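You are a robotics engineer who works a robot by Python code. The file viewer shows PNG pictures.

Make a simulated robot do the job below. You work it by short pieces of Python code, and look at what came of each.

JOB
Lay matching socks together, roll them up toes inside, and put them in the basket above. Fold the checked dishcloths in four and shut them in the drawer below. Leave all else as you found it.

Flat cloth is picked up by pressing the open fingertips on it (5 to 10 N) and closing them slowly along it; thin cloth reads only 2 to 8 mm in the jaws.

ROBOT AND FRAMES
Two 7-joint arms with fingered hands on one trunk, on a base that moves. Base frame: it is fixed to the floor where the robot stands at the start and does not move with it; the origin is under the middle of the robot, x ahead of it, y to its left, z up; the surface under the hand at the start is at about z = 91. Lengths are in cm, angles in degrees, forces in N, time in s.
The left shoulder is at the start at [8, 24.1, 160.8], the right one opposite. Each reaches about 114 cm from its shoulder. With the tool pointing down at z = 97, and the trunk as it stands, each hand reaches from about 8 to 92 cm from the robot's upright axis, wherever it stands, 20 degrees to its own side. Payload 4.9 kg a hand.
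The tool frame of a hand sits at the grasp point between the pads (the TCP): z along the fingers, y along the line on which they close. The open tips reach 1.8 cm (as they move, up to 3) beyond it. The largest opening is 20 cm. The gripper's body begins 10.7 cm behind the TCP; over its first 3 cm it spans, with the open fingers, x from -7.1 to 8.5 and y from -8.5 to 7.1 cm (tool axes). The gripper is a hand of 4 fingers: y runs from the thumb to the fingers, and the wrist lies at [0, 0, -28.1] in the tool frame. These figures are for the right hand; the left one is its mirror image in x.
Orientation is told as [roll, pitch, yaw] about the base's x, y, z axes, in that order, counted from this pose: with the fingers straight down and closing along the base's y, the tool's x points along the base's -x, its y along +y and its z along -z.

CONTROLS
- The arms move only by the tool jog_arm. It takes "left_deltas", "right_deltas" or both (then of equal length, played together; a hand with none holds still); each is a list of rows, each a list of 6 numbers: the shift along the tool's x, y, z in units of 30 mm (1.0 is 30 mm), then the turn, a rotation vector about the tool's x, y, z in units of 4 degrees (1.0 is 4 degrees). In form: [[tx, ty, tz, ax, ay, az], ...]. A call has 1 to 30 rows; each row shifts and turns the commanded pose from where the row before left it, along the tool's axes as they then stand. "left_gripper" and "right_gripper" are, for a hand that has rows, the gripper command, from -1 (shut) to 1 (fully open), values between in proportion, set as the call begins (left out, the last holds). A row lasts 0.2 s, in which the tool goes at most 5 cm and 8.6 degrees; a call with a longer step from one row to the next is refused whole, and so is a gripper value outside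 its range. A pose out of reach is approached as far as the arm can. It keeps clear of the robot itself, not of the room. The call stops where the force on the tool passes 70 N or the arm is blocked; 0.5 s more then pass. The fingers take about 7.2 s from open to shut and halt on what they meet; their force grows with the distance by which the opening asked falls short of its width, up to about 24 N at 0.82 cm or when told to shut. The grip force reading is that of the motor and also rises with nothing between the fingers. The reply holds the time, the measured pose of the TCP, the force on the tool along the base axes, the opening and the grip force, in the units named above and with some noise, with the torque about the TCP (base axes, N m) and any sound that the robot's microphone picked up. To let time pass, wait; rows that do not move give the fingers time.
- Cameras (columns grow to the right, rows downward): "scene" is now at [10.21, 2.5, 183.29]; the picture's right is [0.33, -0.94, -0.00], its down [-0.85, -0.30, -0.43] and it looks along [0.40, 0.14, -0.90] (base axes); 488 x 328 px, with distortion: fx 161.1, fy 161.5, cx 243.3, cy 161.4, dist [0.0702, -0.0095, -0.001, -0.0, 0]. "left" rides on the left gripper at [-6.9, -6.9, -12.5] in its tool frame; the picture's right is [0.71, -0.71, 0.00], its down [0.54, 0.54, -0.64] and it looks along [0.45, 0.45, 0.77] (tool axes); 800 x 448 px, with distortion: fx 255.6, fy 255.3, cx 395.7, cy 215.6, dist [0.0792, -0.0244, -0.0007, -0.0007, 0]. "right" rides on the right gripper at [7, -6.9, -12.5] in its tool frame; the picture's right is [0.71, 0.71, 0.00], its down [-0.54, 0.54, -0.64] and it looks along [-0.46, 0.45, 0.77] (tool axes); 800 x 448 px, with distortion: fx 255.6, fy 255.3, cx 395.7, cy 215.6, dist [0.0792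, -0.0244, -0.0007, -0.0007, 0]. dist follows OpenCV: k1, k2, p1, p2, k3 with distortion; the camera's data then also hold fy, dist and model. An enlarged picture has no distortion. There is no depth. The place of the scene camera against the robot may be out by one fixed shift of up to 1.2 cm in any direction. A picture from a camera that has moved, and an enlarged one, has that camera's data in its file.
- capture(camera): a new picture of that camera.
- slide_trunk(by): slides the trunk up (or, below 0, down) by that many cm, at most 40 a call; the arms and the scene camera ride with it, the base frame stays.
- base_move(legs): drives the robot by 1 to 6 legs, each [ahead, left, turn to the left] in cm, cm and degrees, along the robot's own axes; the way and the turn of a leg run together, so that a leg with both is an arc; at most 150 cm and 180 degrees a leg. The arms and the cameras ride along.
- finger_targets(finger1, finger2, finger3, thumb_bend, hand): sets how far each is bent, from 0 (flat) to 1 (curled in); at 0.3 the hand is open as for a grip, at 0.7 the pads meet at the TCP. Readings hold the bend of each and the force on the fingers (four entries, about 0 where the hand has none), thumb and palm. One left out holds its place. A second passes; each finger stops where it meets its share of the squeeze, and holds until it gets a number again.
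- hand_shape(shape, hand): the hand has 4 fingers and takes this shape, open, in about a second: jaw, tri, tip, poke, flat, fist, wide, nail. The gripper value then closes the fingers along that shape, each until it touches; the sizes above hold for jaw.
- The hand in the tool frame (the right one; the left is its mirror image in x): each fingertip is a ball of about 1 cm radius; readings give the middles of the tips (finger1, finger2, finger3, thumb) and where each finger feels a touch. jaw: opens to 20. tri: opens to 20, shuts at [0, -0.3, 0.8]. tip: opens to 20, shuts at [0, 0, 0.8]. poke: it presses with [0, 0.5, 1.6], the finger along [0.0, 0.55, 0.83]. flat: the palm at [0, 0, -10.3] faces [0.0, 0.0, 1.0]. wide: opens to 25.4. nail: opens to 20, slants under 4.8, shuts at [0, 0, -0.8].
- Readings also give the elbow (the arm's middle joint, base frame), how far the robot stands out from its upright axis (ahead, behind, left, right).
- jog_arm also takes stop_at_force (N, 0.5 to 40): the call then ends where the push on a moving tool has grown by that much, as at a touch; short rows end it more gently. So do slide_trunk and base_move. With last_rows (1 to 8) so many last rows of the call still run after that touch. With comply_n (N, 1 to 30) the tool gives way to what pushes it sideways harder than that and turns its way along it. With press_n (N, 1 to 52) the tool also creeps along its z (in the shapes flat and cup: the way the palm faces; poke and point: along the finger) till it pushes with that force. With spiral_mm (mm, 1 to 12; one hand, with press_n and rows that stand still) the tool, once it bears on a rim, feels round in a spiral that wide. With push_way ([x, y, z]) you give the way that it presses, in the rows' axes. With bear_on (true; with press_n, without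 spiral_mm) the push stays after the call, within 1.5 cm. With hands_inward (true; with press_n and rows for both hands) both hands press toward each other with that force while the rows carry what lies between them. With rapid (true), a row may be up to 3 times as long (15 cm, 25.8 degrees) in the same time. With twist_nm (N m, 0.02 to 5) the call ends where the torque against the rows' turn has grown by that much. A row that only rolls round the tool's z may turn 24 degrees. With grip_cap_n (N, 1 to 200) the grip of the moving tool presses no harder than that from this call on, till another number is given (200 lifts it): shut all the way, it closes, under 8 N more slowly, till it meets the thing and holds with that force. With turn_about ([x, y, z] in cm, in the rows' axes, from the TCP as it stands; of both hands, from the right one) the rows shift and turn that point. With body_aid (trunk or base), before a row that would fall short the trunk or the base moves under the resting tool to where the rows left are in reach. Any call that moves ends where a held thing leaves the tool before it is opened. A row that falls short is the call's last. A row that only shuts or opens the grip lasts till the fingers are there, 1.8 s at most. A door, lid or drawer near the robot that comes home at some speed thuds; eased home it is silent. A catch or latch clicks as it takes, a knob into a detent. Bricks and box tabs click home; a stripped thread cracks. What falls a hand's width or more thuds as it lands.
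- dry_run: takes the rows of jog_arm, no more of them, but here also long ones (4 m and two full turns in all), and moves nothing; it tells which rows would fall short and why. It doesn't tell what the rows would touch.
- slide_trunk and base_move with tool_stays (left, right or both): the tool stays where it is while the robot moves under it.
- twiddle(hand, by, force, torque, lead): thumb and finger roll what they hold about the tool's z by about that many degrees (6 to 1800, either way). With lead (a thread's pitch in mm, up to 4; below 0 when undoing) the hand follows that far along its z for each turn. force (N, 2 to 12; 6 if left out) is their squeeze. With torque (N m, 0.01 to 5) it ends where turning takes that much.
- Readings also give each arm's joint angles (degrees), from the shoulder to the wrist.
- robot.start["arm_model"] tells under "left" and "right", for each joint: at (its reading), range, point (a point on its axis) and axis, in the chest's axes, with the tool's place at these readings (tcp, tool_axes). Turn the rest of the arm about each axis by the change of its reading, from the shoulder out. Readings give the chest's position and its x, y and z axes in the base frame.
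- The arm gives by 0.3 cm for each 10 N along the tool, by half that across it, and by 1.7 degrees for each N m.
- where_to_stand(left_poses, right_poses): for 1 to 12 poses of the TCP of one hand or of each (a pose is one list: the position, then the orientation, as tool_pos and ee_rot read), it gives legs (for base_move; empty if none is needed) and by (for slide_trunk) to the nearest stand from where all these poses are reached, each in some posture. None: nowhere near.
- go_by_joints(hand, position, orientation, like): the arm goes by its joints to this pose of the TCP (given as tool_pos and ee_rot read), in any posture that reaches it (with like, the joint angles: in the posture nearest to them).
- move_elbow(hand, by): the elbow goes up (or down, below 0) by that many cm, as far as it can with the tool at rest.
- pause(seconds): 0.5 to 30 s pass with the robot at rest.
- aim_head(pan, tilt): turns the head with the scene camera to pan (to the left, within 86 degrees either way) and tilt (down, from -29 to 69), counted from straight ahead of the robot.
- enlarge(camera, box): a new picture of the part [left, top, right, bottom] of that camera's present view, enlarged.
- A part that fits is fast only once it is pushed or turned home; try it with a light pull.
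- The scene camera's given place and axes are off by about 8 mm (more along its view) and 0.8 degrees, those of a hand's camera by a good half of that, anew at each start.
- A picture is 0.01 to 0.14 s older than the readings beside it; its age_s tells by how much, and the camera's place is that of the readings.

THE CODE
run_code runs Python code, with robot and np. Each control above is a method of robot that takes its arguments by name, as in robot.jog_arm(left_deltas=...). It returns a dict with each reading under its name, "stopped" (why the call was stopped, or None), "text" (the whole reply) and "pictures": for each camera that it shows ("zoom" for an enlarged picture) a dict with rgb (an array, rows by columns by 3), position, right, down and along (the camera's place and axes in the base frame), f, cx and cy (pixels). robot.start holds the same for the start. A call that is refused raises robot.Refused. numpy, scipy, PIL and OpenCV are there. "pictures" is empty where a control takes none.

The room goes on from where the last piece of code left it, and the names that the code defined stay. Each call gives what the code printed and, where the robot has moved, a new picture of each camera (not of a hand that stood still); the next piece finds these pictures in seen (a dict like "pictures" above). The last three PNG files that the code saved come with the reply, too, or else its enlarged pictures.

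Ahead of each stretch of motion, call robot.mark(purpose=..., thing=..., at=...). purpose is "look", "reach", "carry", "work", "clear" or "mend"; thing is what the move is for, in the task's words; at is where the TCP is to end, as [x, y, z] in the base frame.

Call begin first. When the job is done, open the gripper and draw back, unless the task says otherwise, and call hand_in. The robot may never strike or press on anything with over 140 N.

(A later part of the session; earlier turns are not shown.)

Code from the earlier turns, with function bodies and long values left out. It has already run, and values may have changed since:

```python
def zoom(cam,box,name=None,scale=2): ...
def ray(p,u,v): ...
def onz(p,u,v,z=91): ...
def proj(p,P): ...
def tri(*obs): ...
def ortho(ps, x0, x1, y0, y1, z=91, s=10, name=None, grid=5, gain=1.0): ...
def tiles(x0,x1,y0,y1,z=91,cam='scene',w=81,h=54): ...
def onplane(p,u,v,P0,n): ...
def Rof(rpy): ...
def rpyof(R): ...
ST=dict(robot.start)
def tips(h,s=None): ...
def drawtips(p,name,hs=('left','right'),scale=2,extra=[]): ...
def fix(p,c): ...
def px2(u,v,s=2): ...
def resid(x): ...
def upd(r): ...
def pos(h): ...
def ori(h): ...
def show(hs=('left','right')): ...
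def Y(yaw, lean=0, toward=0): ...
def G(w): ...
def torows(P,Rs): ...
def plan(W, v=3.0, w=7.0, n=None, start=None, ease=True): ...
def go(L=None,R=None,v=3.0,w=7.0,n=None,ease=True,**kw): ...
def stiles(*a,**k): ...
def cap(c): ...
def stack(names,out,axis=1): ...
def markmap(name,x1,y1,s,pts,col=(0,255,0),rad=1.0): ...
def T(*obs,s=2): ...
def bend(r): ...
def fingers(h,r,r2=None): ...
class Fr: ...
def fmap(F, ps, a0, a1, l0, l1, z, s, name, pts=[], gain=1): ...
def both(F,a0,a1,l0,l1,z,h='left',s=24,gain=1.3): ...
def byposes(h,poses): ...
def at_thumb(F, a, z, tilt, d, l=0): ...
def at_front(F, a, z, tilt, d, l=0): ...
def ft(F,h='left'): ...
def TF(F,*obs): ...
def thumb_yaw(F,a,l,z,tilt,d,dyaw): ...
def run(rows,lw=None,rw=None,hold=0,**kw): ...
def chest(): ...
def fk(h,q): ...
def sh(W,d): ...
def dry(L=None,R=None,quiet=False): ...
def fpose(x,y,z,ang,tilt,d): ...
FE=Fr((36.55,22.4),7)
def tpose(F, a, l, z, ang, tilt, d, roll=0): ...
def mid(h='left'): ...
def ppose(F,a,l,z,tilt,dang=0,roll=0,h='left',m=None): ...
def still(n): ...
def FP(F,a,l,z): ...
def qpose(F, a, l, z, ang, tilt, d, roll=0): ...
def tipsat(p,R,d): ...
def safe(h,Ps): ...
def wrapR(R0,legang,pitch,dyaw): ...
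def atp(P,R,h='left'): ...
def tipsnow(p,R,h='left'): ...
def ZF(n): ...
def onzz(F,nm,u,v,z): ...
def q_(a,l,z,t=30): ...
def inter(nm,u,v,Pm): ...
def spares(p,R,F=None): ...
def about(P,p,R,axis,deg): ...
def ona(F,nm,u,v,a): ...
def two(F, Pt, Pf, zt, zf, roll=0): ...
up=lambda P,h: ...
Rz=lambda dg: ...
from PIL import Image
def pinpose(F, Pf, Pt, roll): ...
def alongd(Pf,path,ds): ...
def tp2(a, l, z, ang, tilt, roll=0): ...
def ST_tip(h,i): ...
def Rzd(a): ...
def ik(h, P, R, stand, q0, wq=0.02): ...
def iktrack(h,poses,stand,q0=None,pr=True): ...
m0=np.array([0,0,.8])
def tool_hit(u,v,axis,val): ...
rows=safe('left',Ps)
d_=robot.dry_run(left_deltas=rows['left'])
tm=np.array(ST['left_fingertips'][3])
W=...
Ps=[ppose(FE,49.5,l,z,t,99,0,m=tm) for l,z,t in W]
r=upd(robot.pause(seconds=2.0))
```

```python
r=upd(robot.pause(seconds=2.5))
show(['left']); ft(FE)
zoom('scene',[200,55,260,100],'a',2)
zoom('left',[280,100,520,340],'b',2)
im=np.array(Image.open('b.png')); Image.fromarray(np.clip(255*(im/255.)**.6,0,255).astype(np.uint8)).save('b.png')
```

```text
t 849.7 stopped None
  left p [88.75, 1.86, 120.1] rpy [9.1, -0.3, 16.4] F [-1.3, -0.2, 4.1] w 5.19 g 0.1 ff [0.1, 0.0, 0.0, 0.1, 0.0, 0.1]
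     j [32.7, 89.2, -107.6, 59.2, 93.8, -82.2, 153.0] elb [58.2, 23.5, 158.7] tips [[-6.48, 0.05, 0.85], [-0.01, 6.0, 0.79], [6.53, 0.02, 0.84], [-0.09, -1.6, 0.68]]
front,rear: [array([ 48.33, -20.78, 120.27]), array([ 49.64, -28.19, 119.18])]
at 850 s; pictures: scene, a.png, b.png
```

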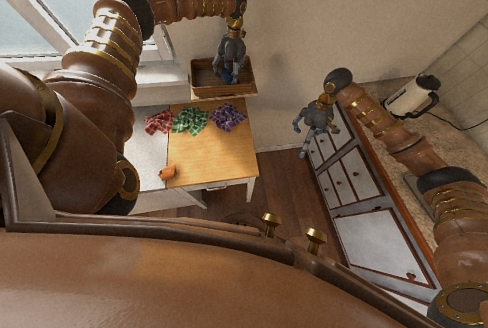

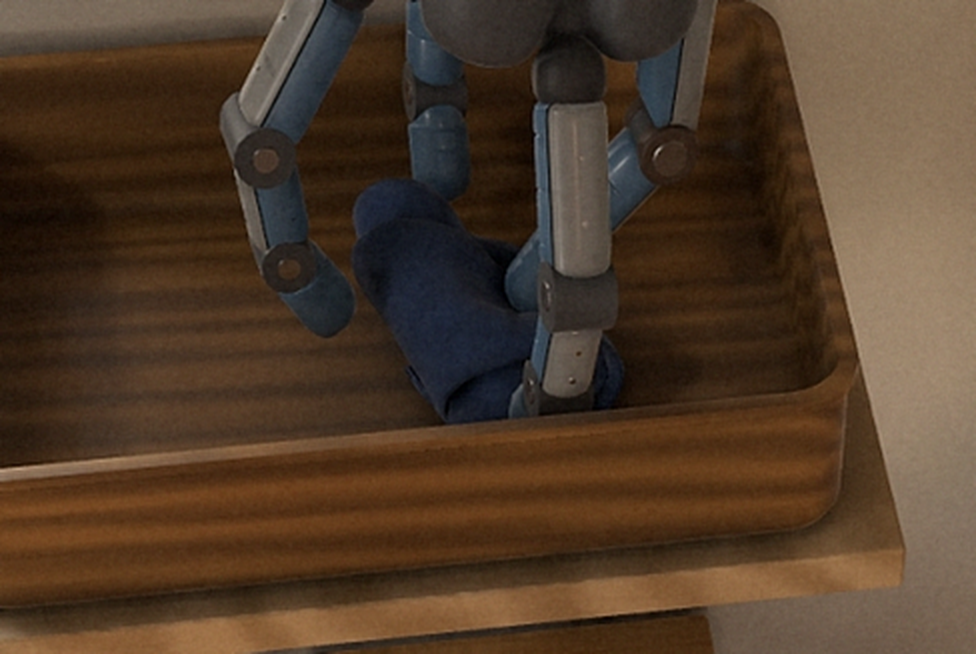

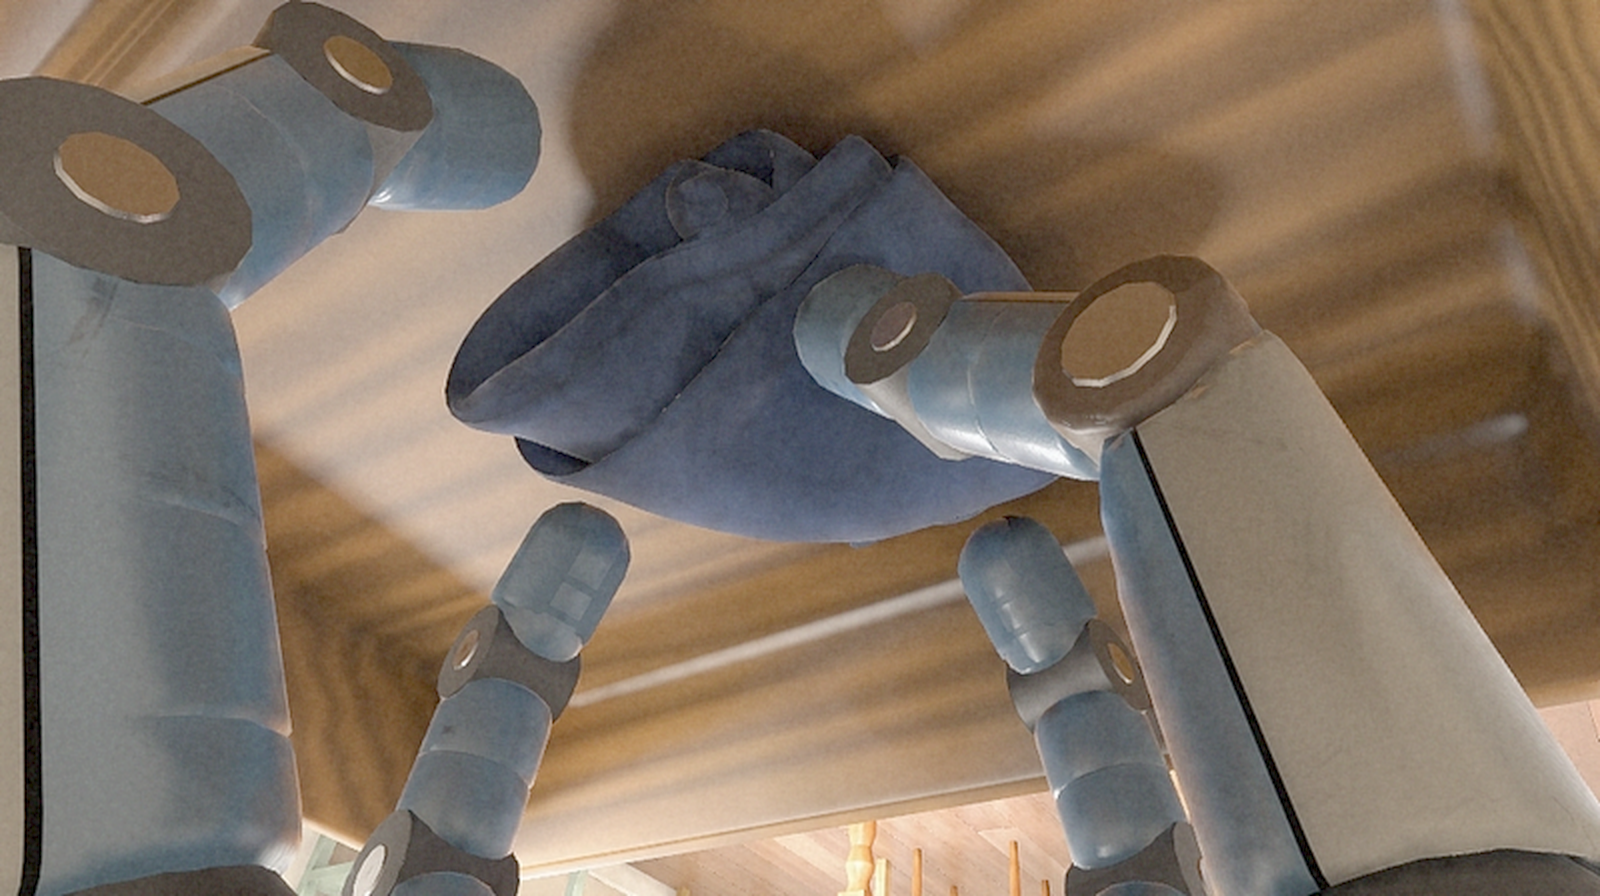

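```python
P0=pos('left');R_=ori('left')
W=[(P0+FE.v*0.3+[0,0,2.5],R_),(P0+FE.v*1.5-FE.u*0.8+[0,0,8],R_)]
robot.mark(purpose='clear',thing='blue sock roll',at=W[-1][0].round(1).tolist())
r=go(L=W,v=1.8)
r=upd(robot.finger_targets(hand='left',thumb_bend=bend(6.2),finger2=bend(6.2)))
show(['left'])
zoom('scene',[200,55,260,100],'a',2)
zoom('left',[280,100,520,340],'b',2)
im=np.array(Image.open('b.png')); Image.fromarray(np.clip(255*(im/255.)**.6,0,255).astype(np.uint8)).save('b.png')
fmap(FE,stiles(32,56,28,50),-2,18,6,26,93,36,'o2',[],1.2)
```

```text
t 852.5 stopped None
  left p [87.82, 3.3, 128.08] rpy [9.2, -0.3, 16.4] F [-0.3, -1.1, -0.5] w 5.49 g 0.0 ff [0.0, 0.0, 0.0, 0.0, 0.0, 0.0]
     j [36.6, 95.1, -104.6, 65.7, 96.4, -86.7, 154.5] elb [57.6, 26.4, 163.5] tips [[-6.48, 0.05, 0.85], [0.03, 6.2, 0.82], [6.53, 0.02, 0.84], [0.02, -2.65, 0.56]]
at 852 s; pictures: scene, left, a.png, b.png, o2.png
```

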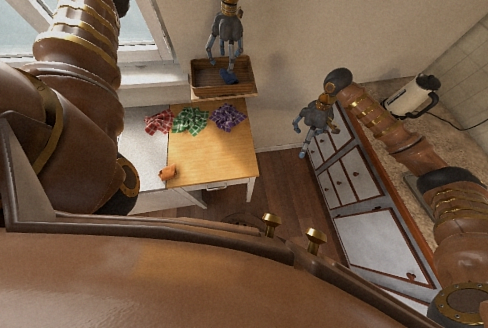

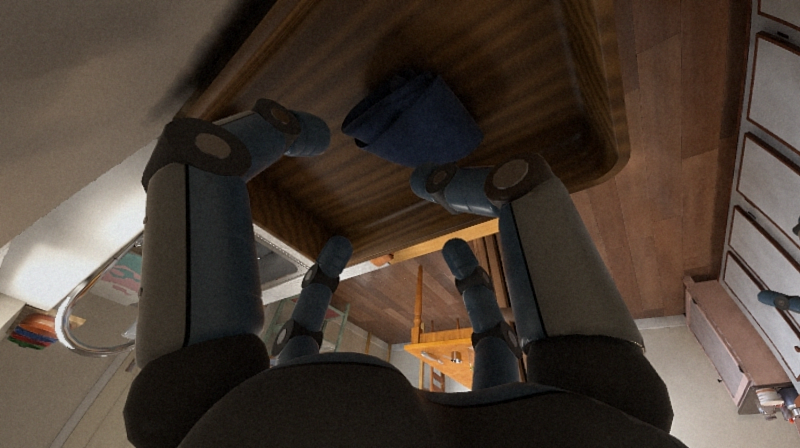

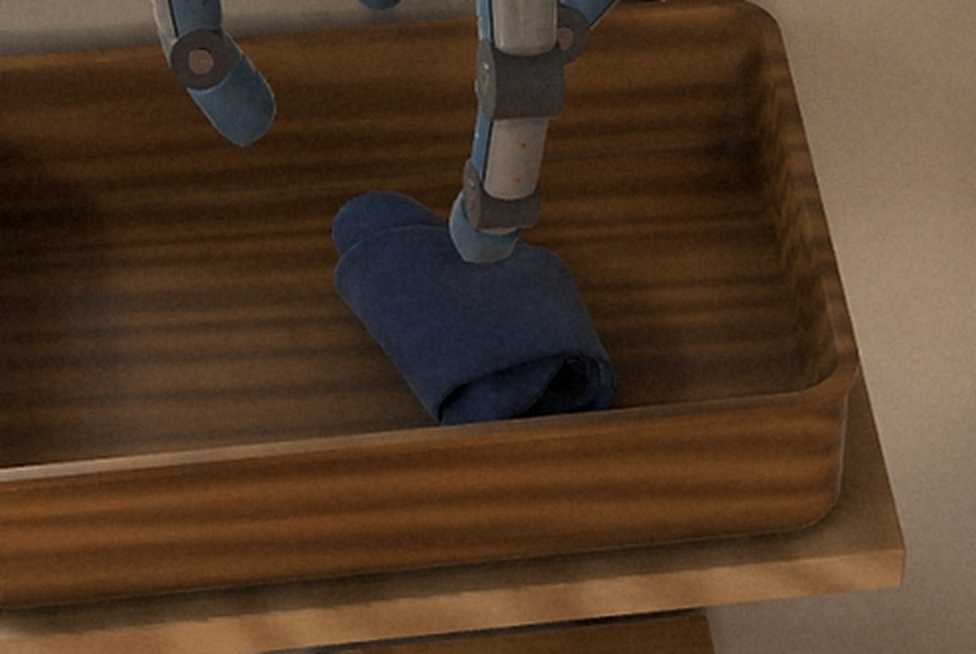

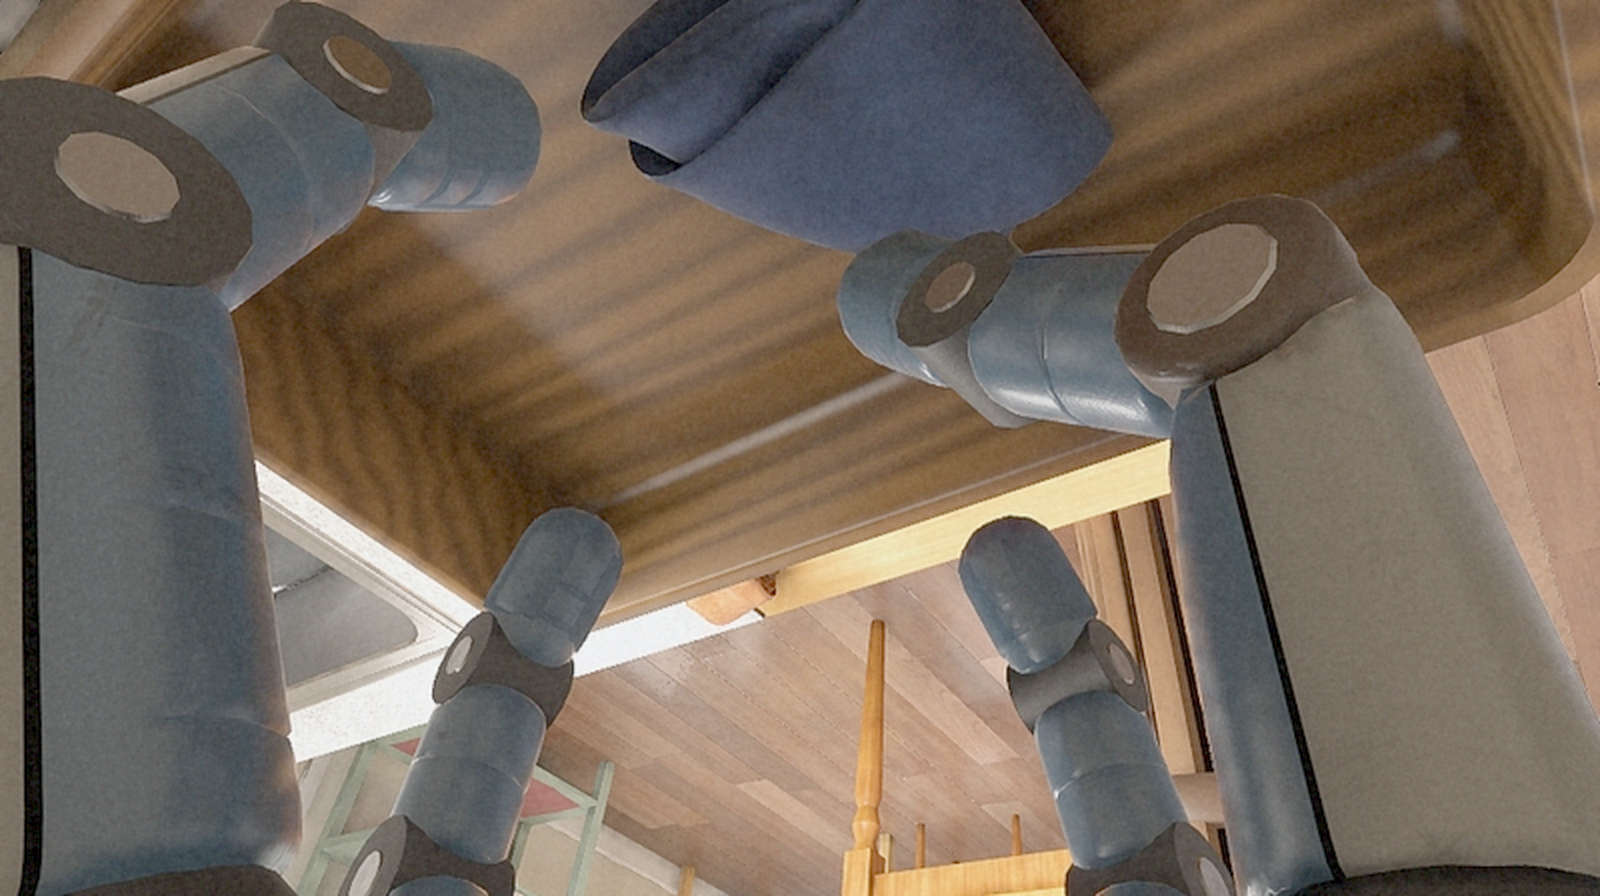

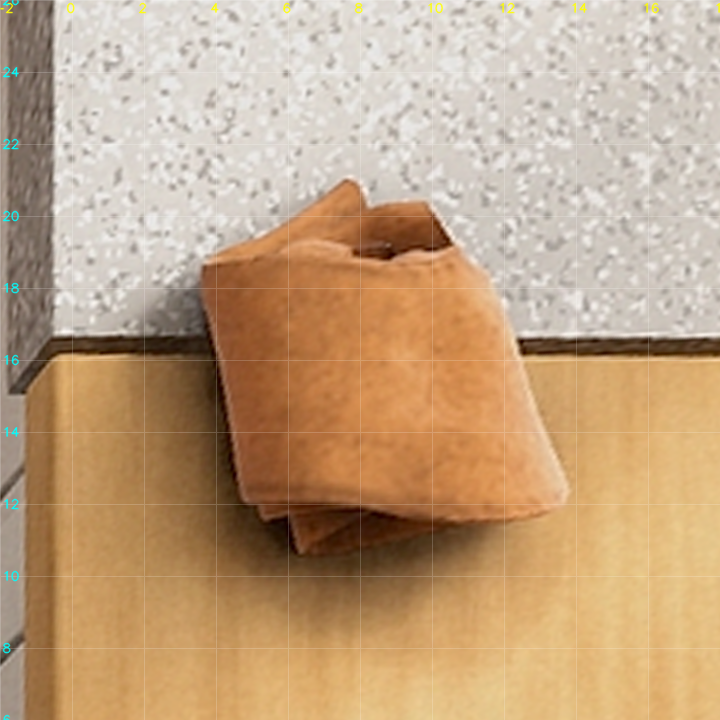

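```python
W=[ppose(FE,38,-18,129,-4,85,0,m=m0),ppose(FE,24,-3,122,0,55,0,m=m0),ppose(FE,11,12,107,0,22,0,m=m0),ppose(FE,8.3,15.3,98.5,0,13,0,m=m0)]
if dry(L=W):
    r=upd(robot.finger_targets(hand='left',finger1=bend(6.9),finger3=bend(7.1))) if False else None
    robot.mark(purpose='reach',thing='orange sock roll',at=W[-1][0].round(1).tolist())
    r=go(L=W,v=3.6,w=7)
    show(['left']); print([np.round(FE.of(t),1).tolist() for t in tips('left')])
    zoom('left',[250,60,550,360],'b',2)
    fmap(FE,cap('left'),-2,18,6,26,92.8,36,'o1',tips('left'),1.2)
```

```text
every row is in reach
t 857.7 stopped None
  left p [42.94, 38.73, 99.28] rpy [-0.3, -0.1, -70.0] F [-0.9, -1.4, 1.3] w 7.49 g 0.1 ff [0.0, 0.1, 0.1, 0.0, 0.0, 0.0]
     j [102.5, 87.8, -141.2, 122.4, 54.4, -50.3, 74.2] elb [22.2, 61.4, 155.7] tips [[-6.48, 0.05, 0.85], [0.03, 6.2, 0.82], [6.53, 0.02, 0.84], [-0.09, -6.19, 0.78]]
[[9.8, 9.1, 98.4], [14.4, 16.9, 98.4], [6.9, 21.8, 98.4], [2.3, 13.9, 98.5]]
at 858 s; pictures: scene, left, b.png, o1.png
```

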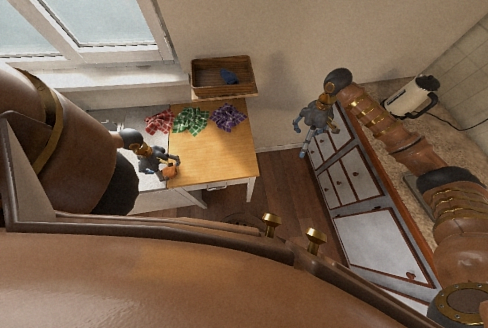

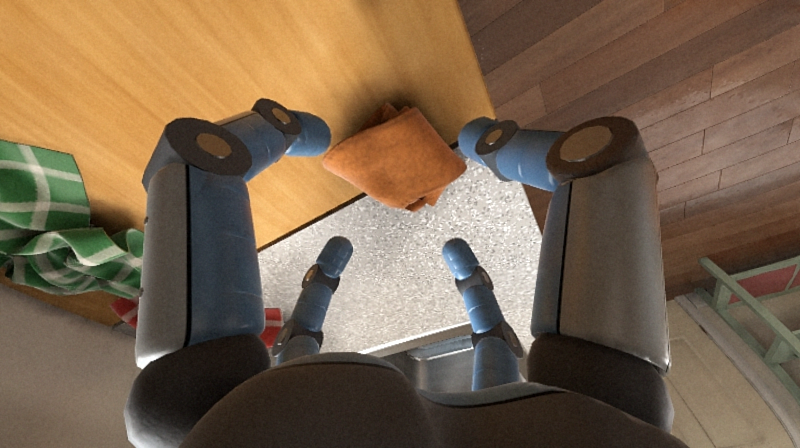

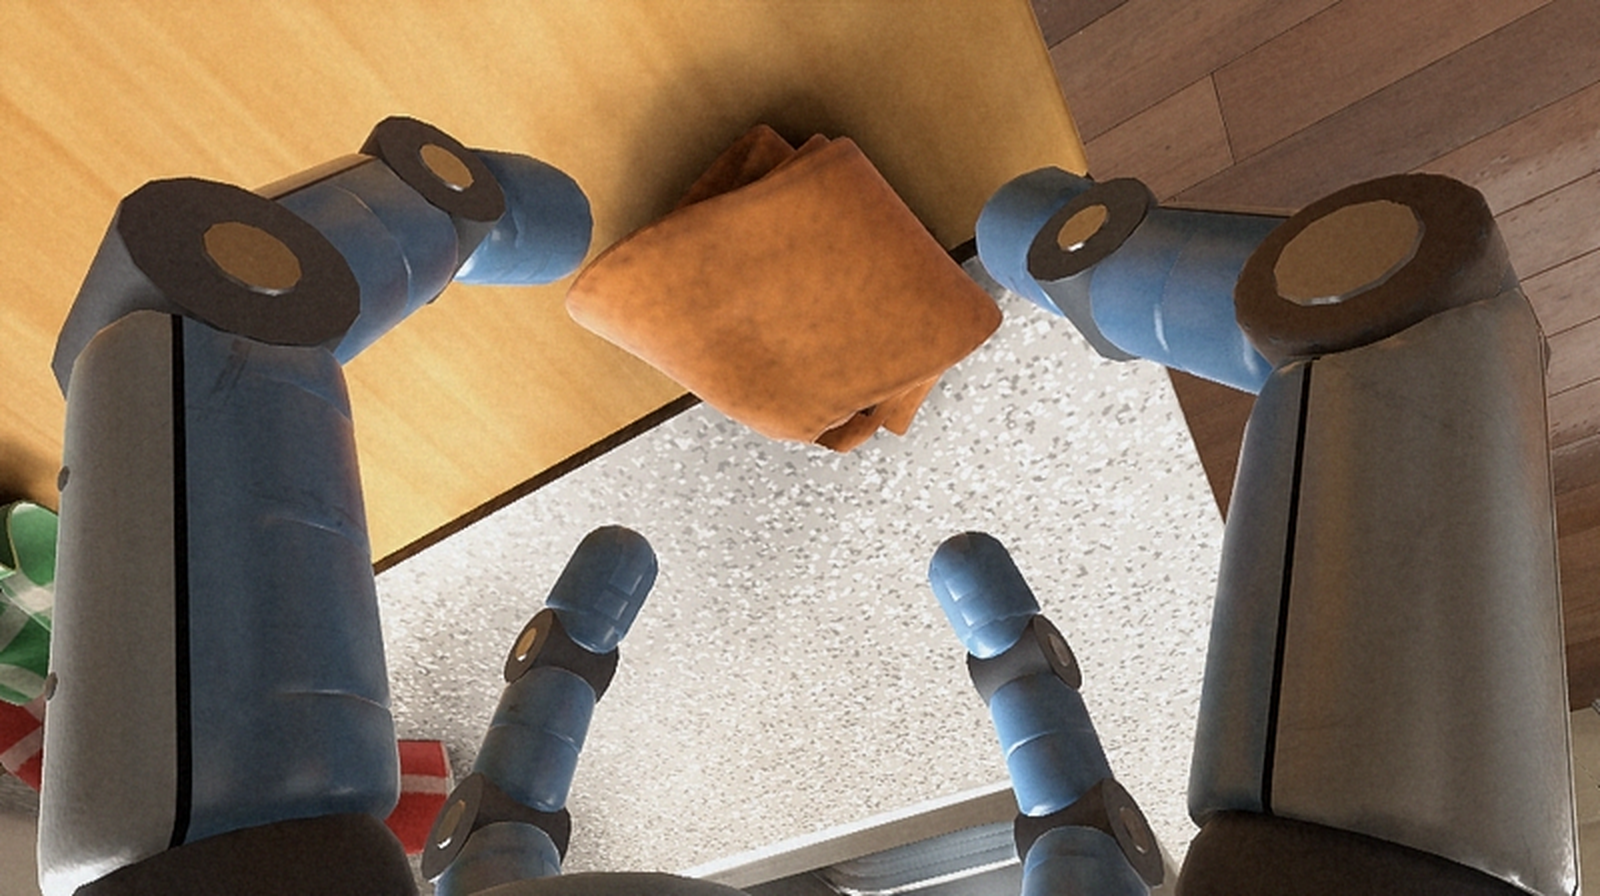

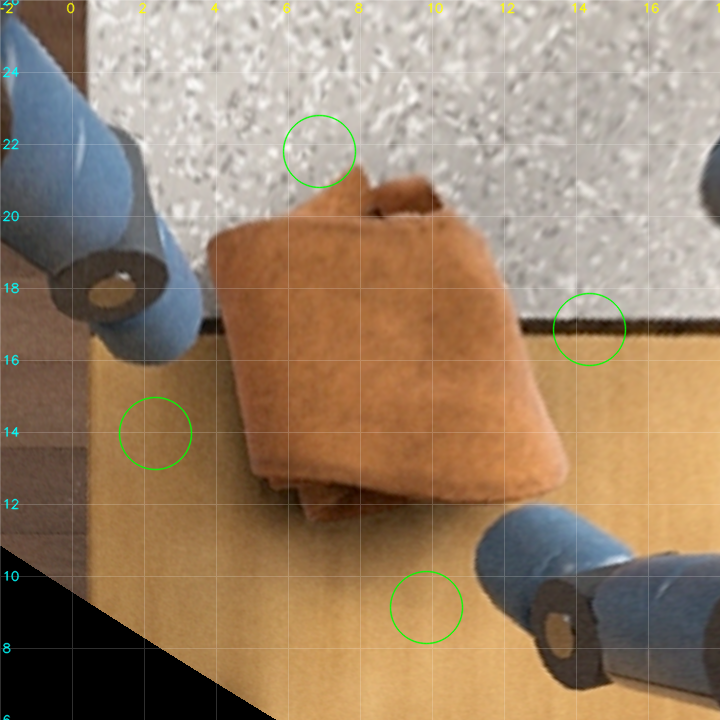

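```python
W=[ppose(FE,8.4,16.0,96,0,14,0,m=m0),ppose(FE,8.4,16.1,92.65,0,14,0,m=m0)]
robot.mark(purpose='reach',thing='orange sock roll',at=W[-1][0].round(1).tolist())
r=go(L=W,v=1.6)
print([np.round(FE.of(t),1).tolist() for t in tips('left')])
r=upd(robot.finger_targets(hand='left',thumb_bend=bend(3.2),finger2=bend(3.2)))
r=upd(robot.pause(seconds=3.5))
show(['left']); ft(FE)
zoom('left',[250,60,550,360],'b',2)
zoom('scene',[145,150,195,190],'a',2)
```

```text
[[10.0, 9.8, 92.6], [14.5, 17.6, 92.6], [6.9, 22.4, 92.6], [2.5, 14.5, 92.6]]
t 864.9 stopped None
  left p [43.04, 39.37, 93.43] rpy [0.0, 0.2, -69.2] F [-1.6, -0.4, 1.3] w 5.74 g 0.0 ff [0.1, 0.0, 0.0, 0.1, 0.1, 0.0]
     j [101.7, 82.1, -143.9, 115.5, 51.0, -48.5, 74.2] elb [22.6, 60.6, 151.0] tips [[-6.48, 0.05, 0.85], [0.0, 3.35, 0.72], [6.53, 0.02, 0.84], [-0.03, -3.24, 0.9]]
front,rear: [array([11.76, 16.85, 92.71]), array([ 5.37, 15.25, 92.53])]
at 865 s; pictures: scene, left, b.png, a.png
```

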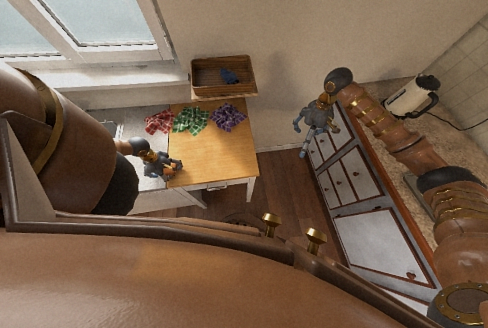

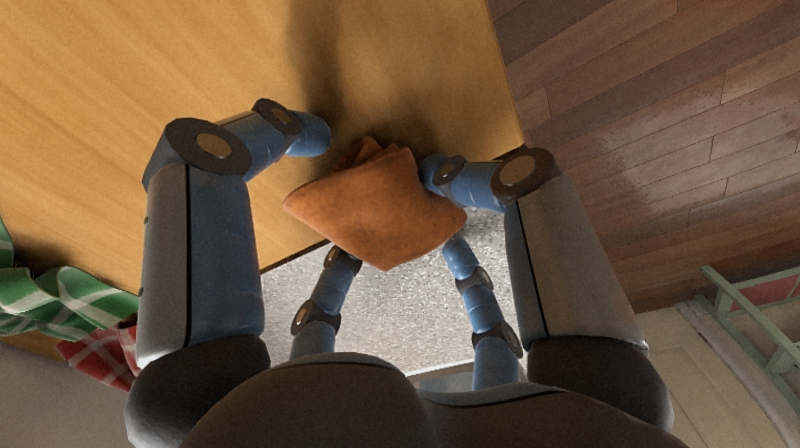

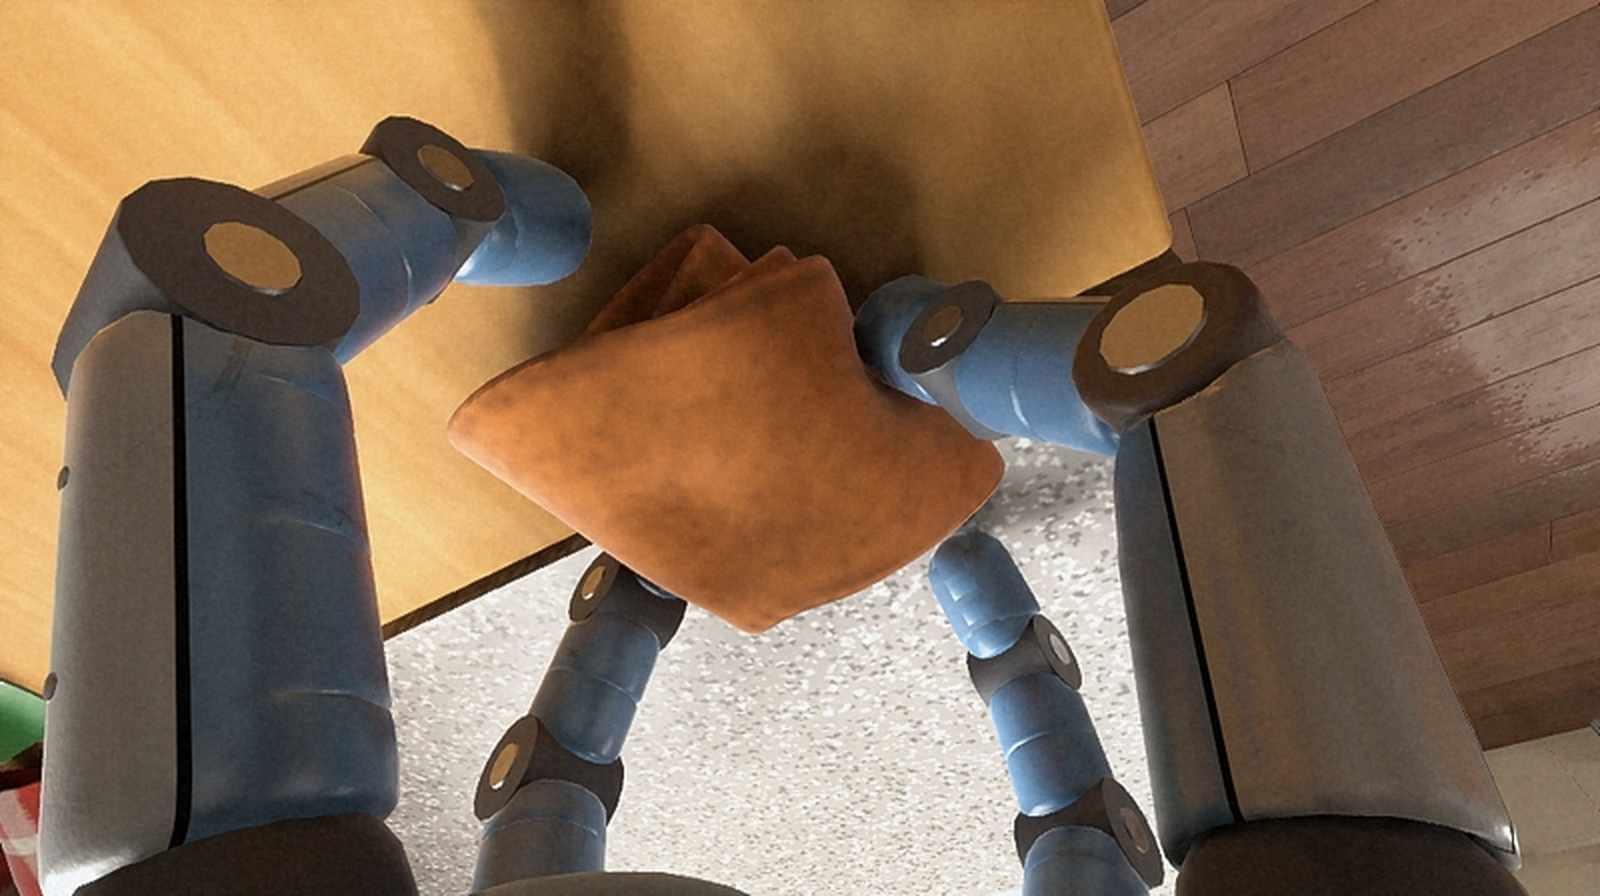

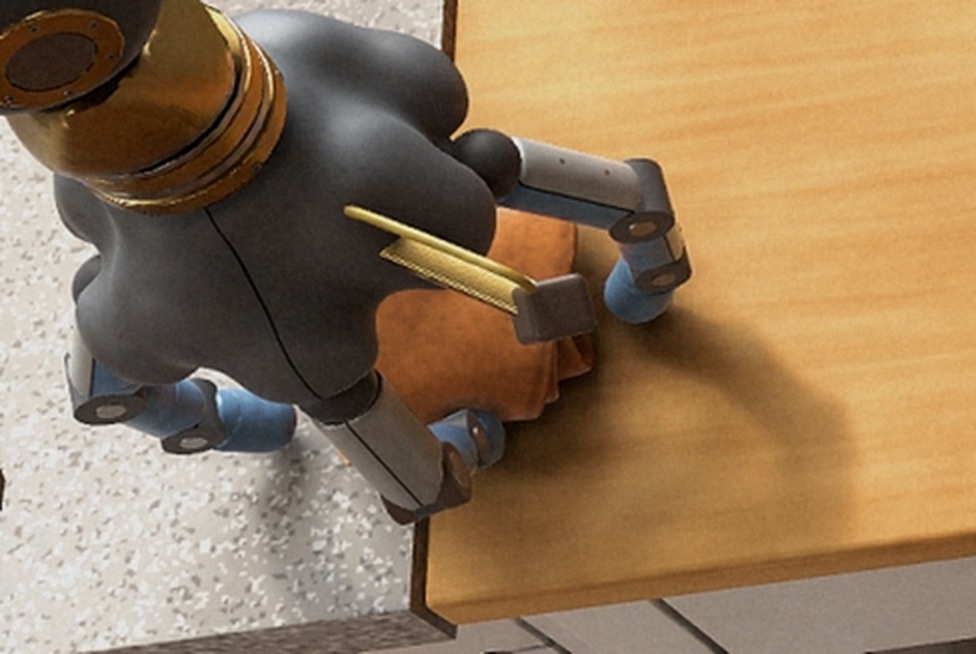

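```python
r=upd(robot.finger_targets(hand='left',thumb_bend=bend(2.6),finger2=bend(2.4)))
r=upd(robot.pause(seconds=0.6))
ft(FE)
W=[ppose(FE,8.6,16.0,95,-2,15,0,m=m0),ppose(FE,10,14.5,102,-8,22,0,m=m0)]
robot.mark(purpose='carry',thing='orange sock roll',at=W[-1][0].round(1).tolist())
r=go(L=W,v=1.6)
show(['left']); ft(FE)
zoom('left',[250,60,550,360],'b',2)
zoom('scene',[140,140,195,185],'a',2)
```

```text
front,rear: [array([11.09, 16.72, 92.53]), array([ 5.76, 15.37, 92.63])]
t 868.8 stopped None
  left p [44.53, 38.01, 102.75] rpy [7.8, -0.3, -61.0] F [-1.2, -0.1, 0.1] w 5.57 g 0.1 ff [0.0, 0.0, 0.1, 0.0, 0.1, 0.0]
     j [102.7, 90.4, -141.1, 129.4, 42.1, -52.5, 94.9] elb [22.1, 61.6, 157.8] tips [[-6.48, 0.05, 0.85], [-0.02, 2.49, 0.76], [6.53, 0.02, 0.84], [-0.01, -2.83, 0.8]]
front,rear: [array([ 12.21,  15.46, 102.34]), array([  7.33,  13.5 , 101.57])]
at 870 s; pictures: scene, left, b.png, a.png
```

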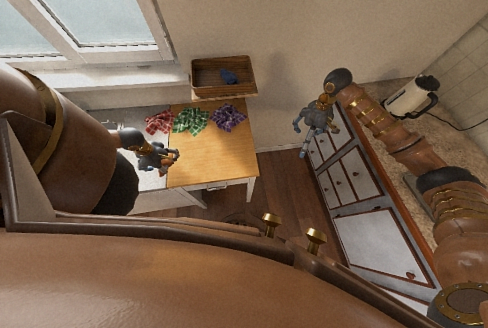

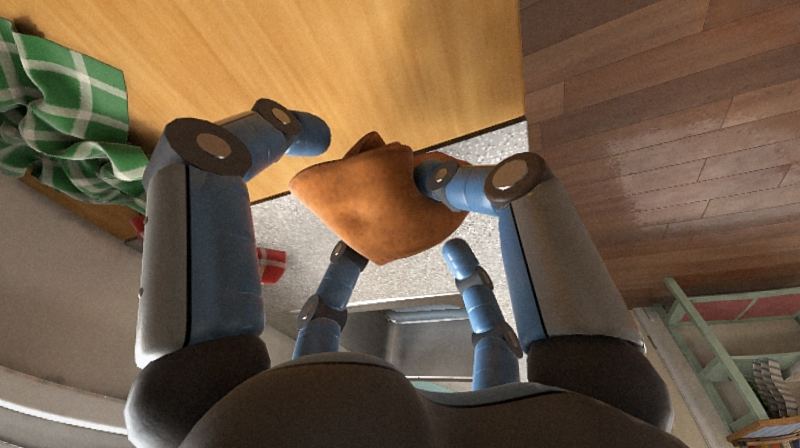

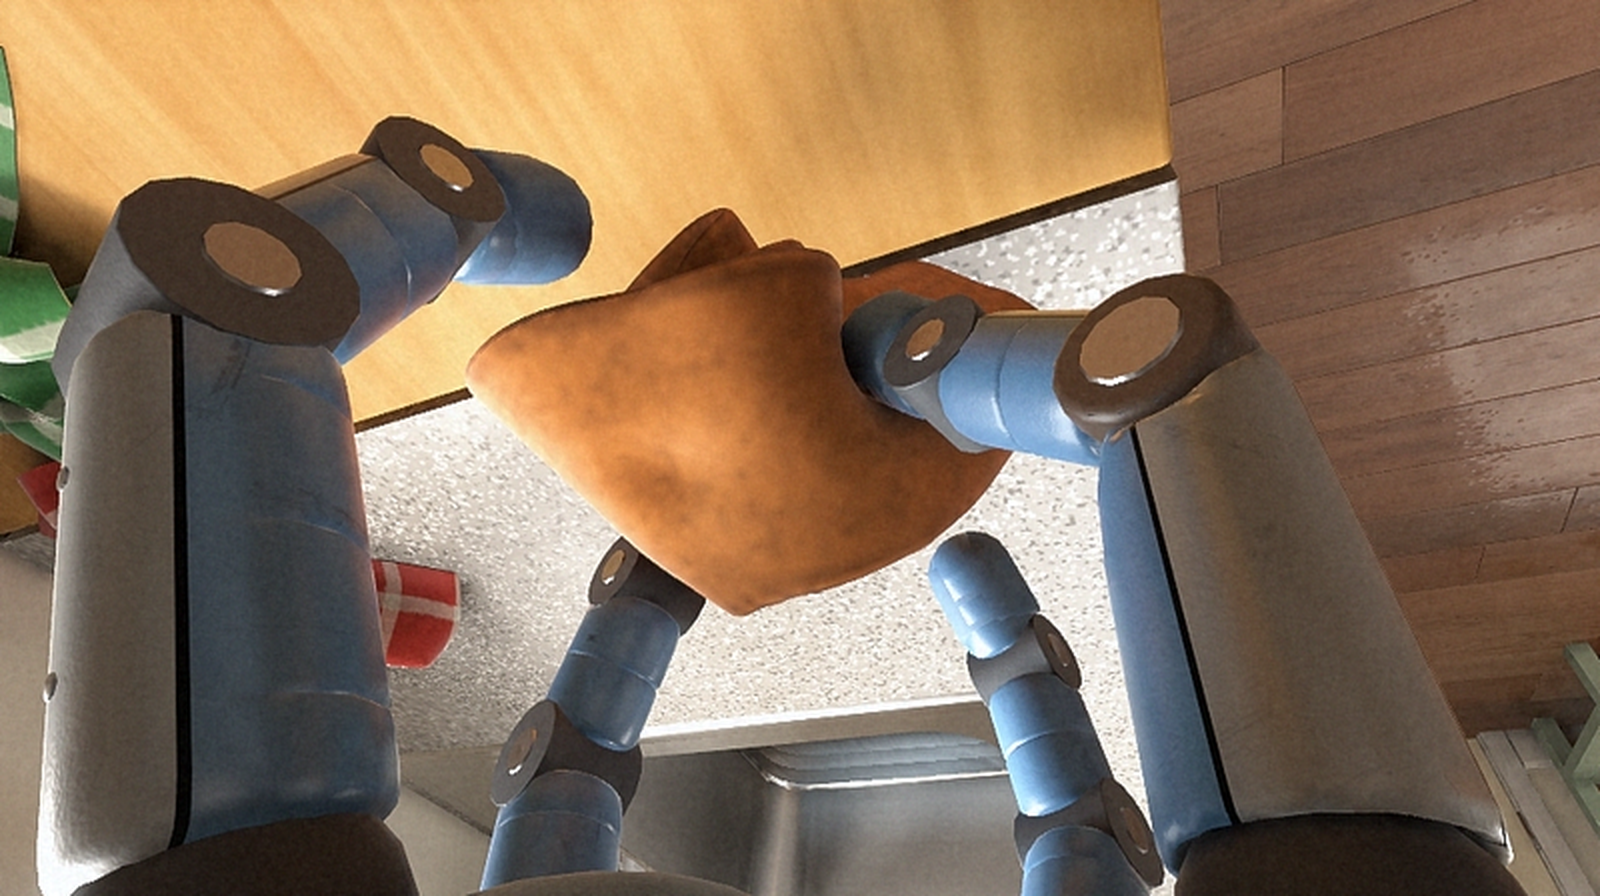

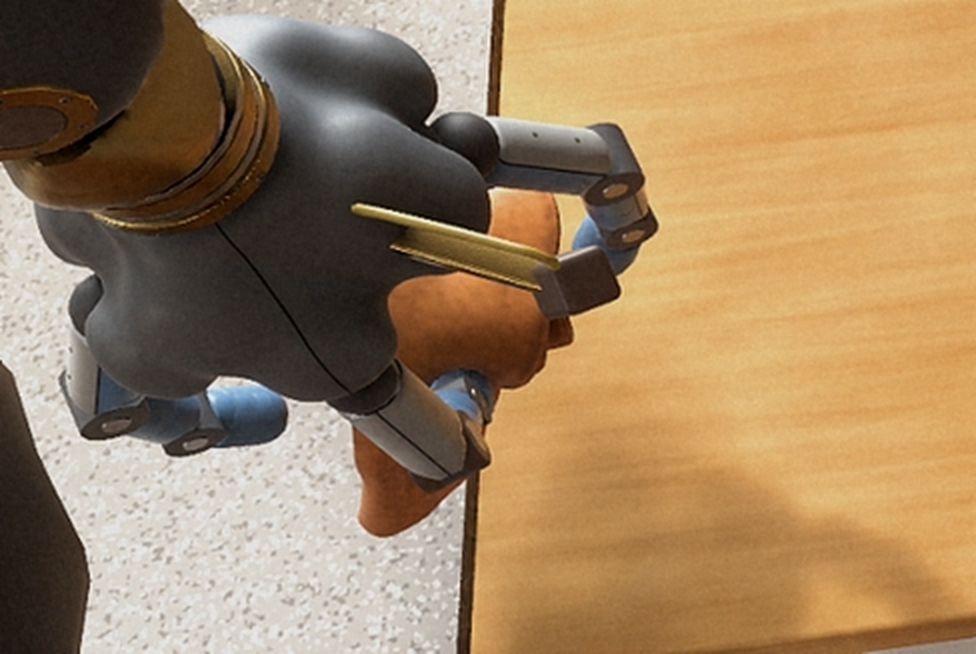

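```python
r=upd(robot.finger_targets(hand='left',thumb_bend=bend(2.3),finger2=bend(2.1)))
W=[ppose(FE,16,9,113,-8,40,0,m=m0),ppose(FE,27,-2,127,-8,62,0,m=m0),ppose(FE,39,-8.5,132.5,-8,76,0,m=m0),ppose(FE,48.5,-11,131,-8,82,0,m=m0),ppose(FE,50,-11.3,127.5,-10,82,0,m=m0)]
if dry(L=W):
    robot.mark(purpose='carry',thing='orange sock roll into the basket',at=W[-1][0].round(1).tolist())
    r=go(L=W,v=3.0,w=6)
    show(['left']); ft(FE)
    zoom('left',[250,60,550,360],'b',2)
    im=np.array(Image.open('b.png')); Image.fromarray(np.clip(255*(im/255.)**.7,0,255).astype(np.uint8)).save('b.png')
    zoom('scene',[175,40,255,100],'a',2)
```

```text
every row is in reach
t 877.0 stopped None
  left p [87.45, 17.1, 128.45] rpy [10.0, -0.4, -1.0] F [-1.7, 0.0, 0.6] w 5.45 g 0.1 ff [0.1, 0.1, 0.0, 0.1, 0.0, 0.0]
     j [51.4, 95.4, -102.5, 75.9, 90.6, -85.5, 133.4] elb [53.9, 37.3, 163.69] tips [[-6.48, 0.05, 0.85], [-0.03, 2.31, 0.84], [6.53, 0.02, 0.84], [-0.01, -2.49, 0.81]]
front,rear: [array([ 50.24,  -9.07, 128.02]), array([ 49.57, -13.76, 127.22])]
at 877 s; pictures: scene, left, b.png, a.png
```

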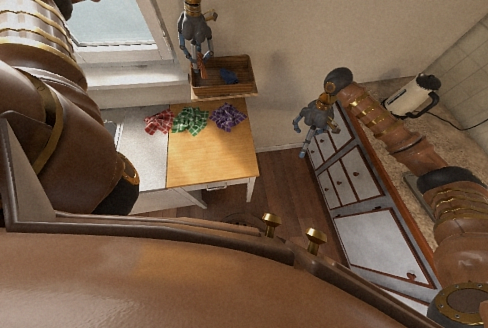

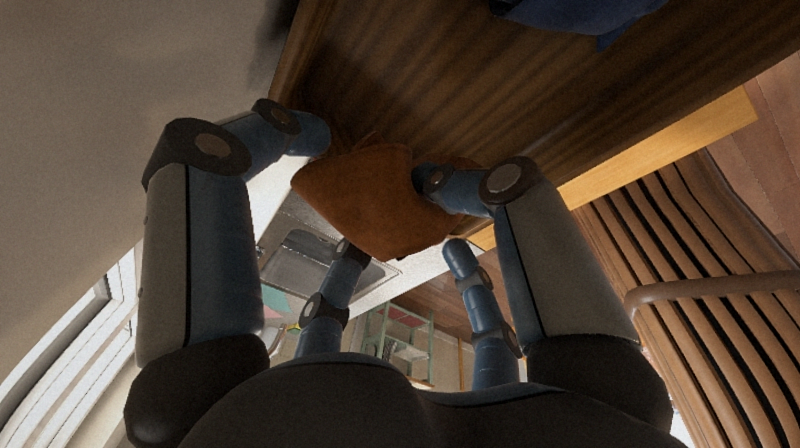

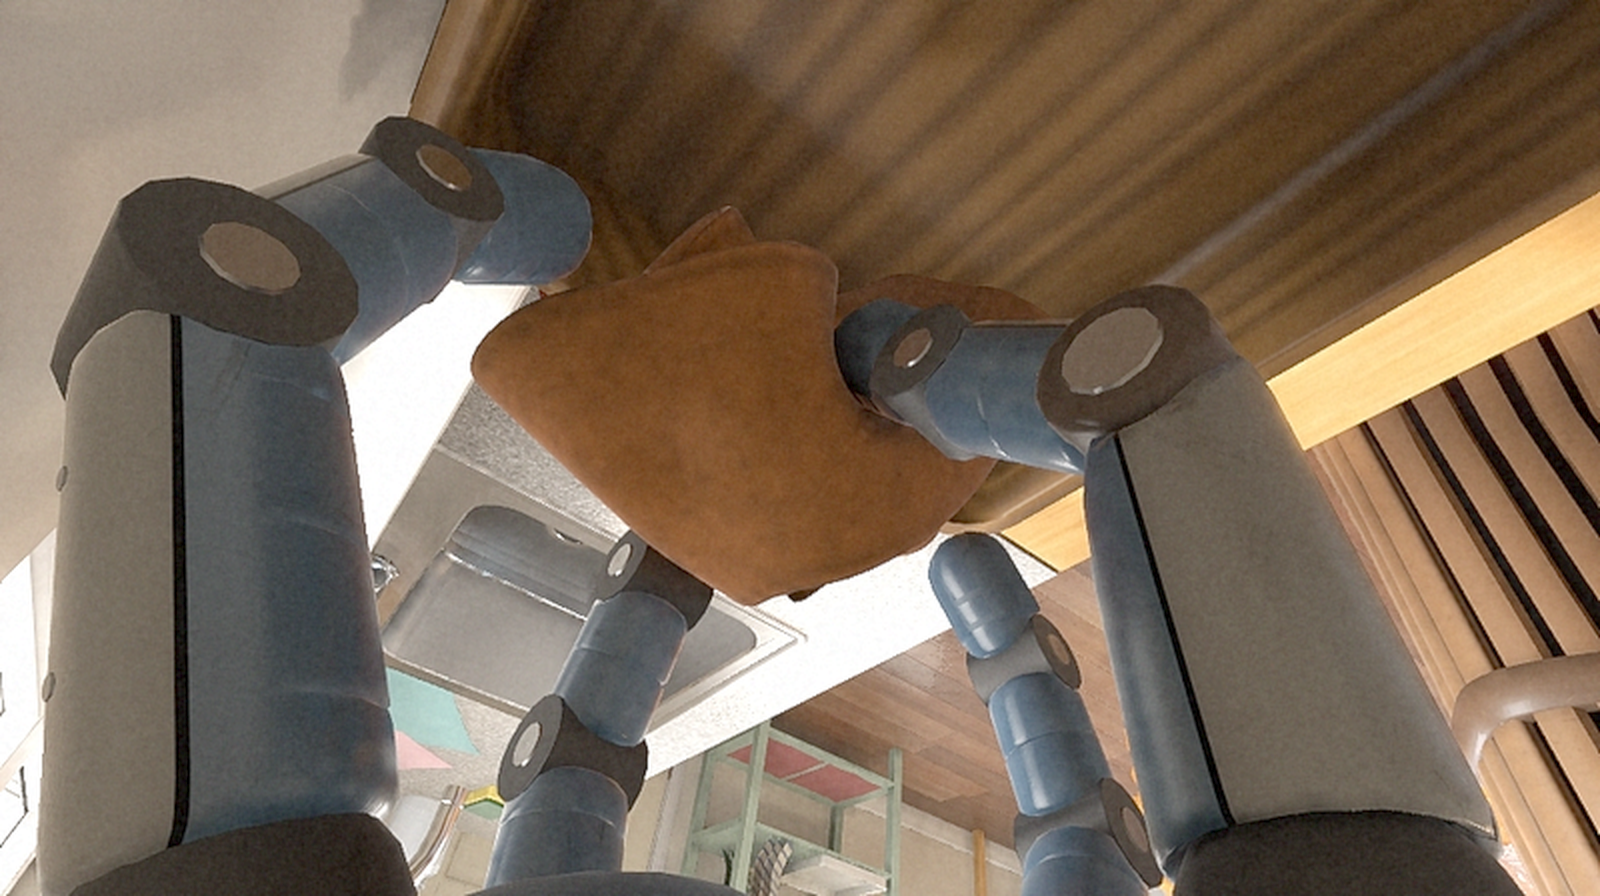

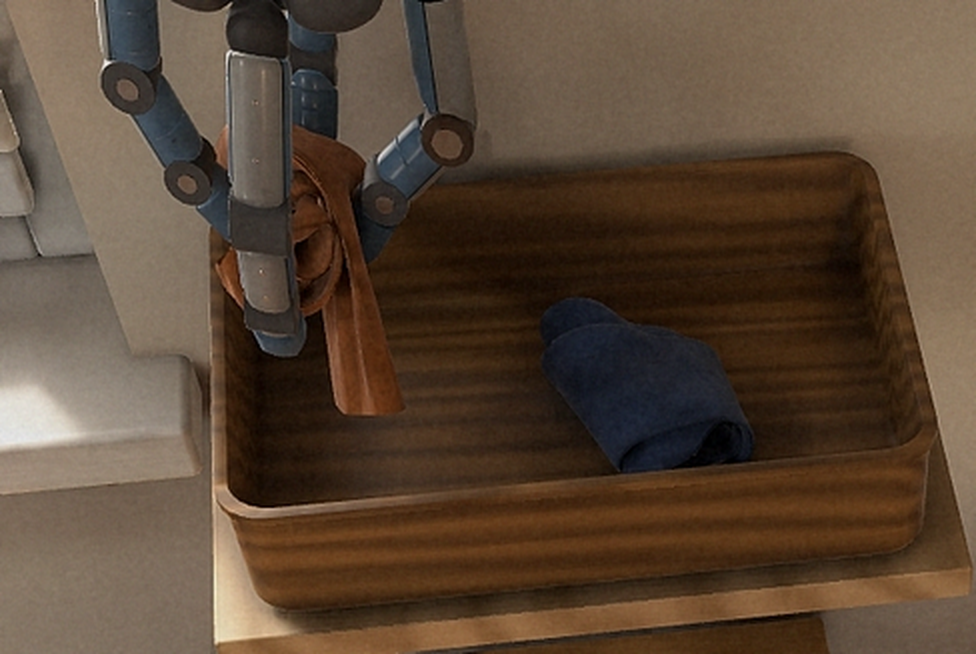

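```python
for a in (44,46,48,50): print(a,np.round(ona(FE,'a',340,413,a),1),np.round(ona(FE,'a',403,410,a),1),np.round(ona(FE,'a',290,318,a),1))
print('blue',[np.round(onzz(FE,'a',u,v,118.5),1).tolist() for u,v in ((541,330),(545,370),(618,465),(752,440))])
for a in (46,48,50): print(a,np.round(ona(FE,'b',890,276,a),1),np.round(ona(FE,'b',1030,305,a-3),1))
```

```text
44 [ 44.  -12.3 122.7] [ 44.  -15.  122.6] [ 44.  -11.2 127.5]
46 [ 46.  -12.  121.2] [ 46.  -14.8 121. ] [ 46.  -10.9 126. ]
48 [ 48.  -11.7 119.6] [ 48.  -14.6 119.4] [ 48.  -10.6 124.6]
50 [ 50.  -11.4 118. ] [ 50.  -14.4 117.8] [ 50.  -10.3 123.1]
blue [[53.8, -21.6, 118.5], [51.0, -21.5, 118.5], [44.0, -24.4, 118.5], [44.8, -30.8, 118.5]]
46 [ 46.   -9.6 116.5] [ 43.  -12.8 118.7]
48 [ 48.  -12.1 121.4] [ 45.  -14.2 122.1]
50 [ 50.  -14.6 126.3] [ 47.  -15.5 125.4]
at 877 s; pictures: none, as the robot has not moved
```

```python
W=[(-11,126.2,-15),(-10.7,124.8,-20),(-11.1,123.7,-23),(-12.3,122.8,-24),(-13.6,122.0,-24),(-14.9,121.3,-22),(-16.1,120.7,-18),(-17.0,120.2,-13),(-17.3,119.9,-7)]
Ps=[ppose(FE,50.2,l,z,t,82+0.5*i,0,m=m0) for i,(l,z,t) in enumerate(W)]
robot.mark(purpose='carry',thing='orange sock roll: set it on its cuffs',at=Ps[-1][0].round(1).tolist())
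r=run(safe('left',Ps),hold=1)
show(['left']); ft(FE)
def bright(n,g=.7):
    im=np.array(Image.open(n+'.png')); Image.fromarray(np.clip(255*(im/255.)**g,0,255).astype(np.uint8)).save(n+'.png')
zoom('left',[250,60,550,360],'b',2); bright('b')
zoom('scene',[185,55,245,100],'a',2); bright('a')
```

```text
max step 1.5287506718384822 6.020778313048749
t 880.2 stopped None
  left p [88.45, 11.34, 120.73] rpy [7.2, 0.3, 2.9] F [-1.3, -0.2, 0.1] w 5.45 g 0.0 ff [0.0, 0.1, 0.1, 0.0, 0.0, 0.0]
     j [44.8, 88.8, -104.2, 68.6, 89.1, -81.5, 137.3] elb [56.0, 32.7, 158.5] tips [[-6.48, 0.05, 0.85], [-0.03, 2.31, 0.84], [6.53, 0.02, 0.84], [-0.01, -2.49, 0.81]]
front,rear: [array([ 50.36, -14.91, 120.19]), array([ 50.  , -19.67, 119.61])]
at 880 s; pictures: scene, left, b.png, a.png
```

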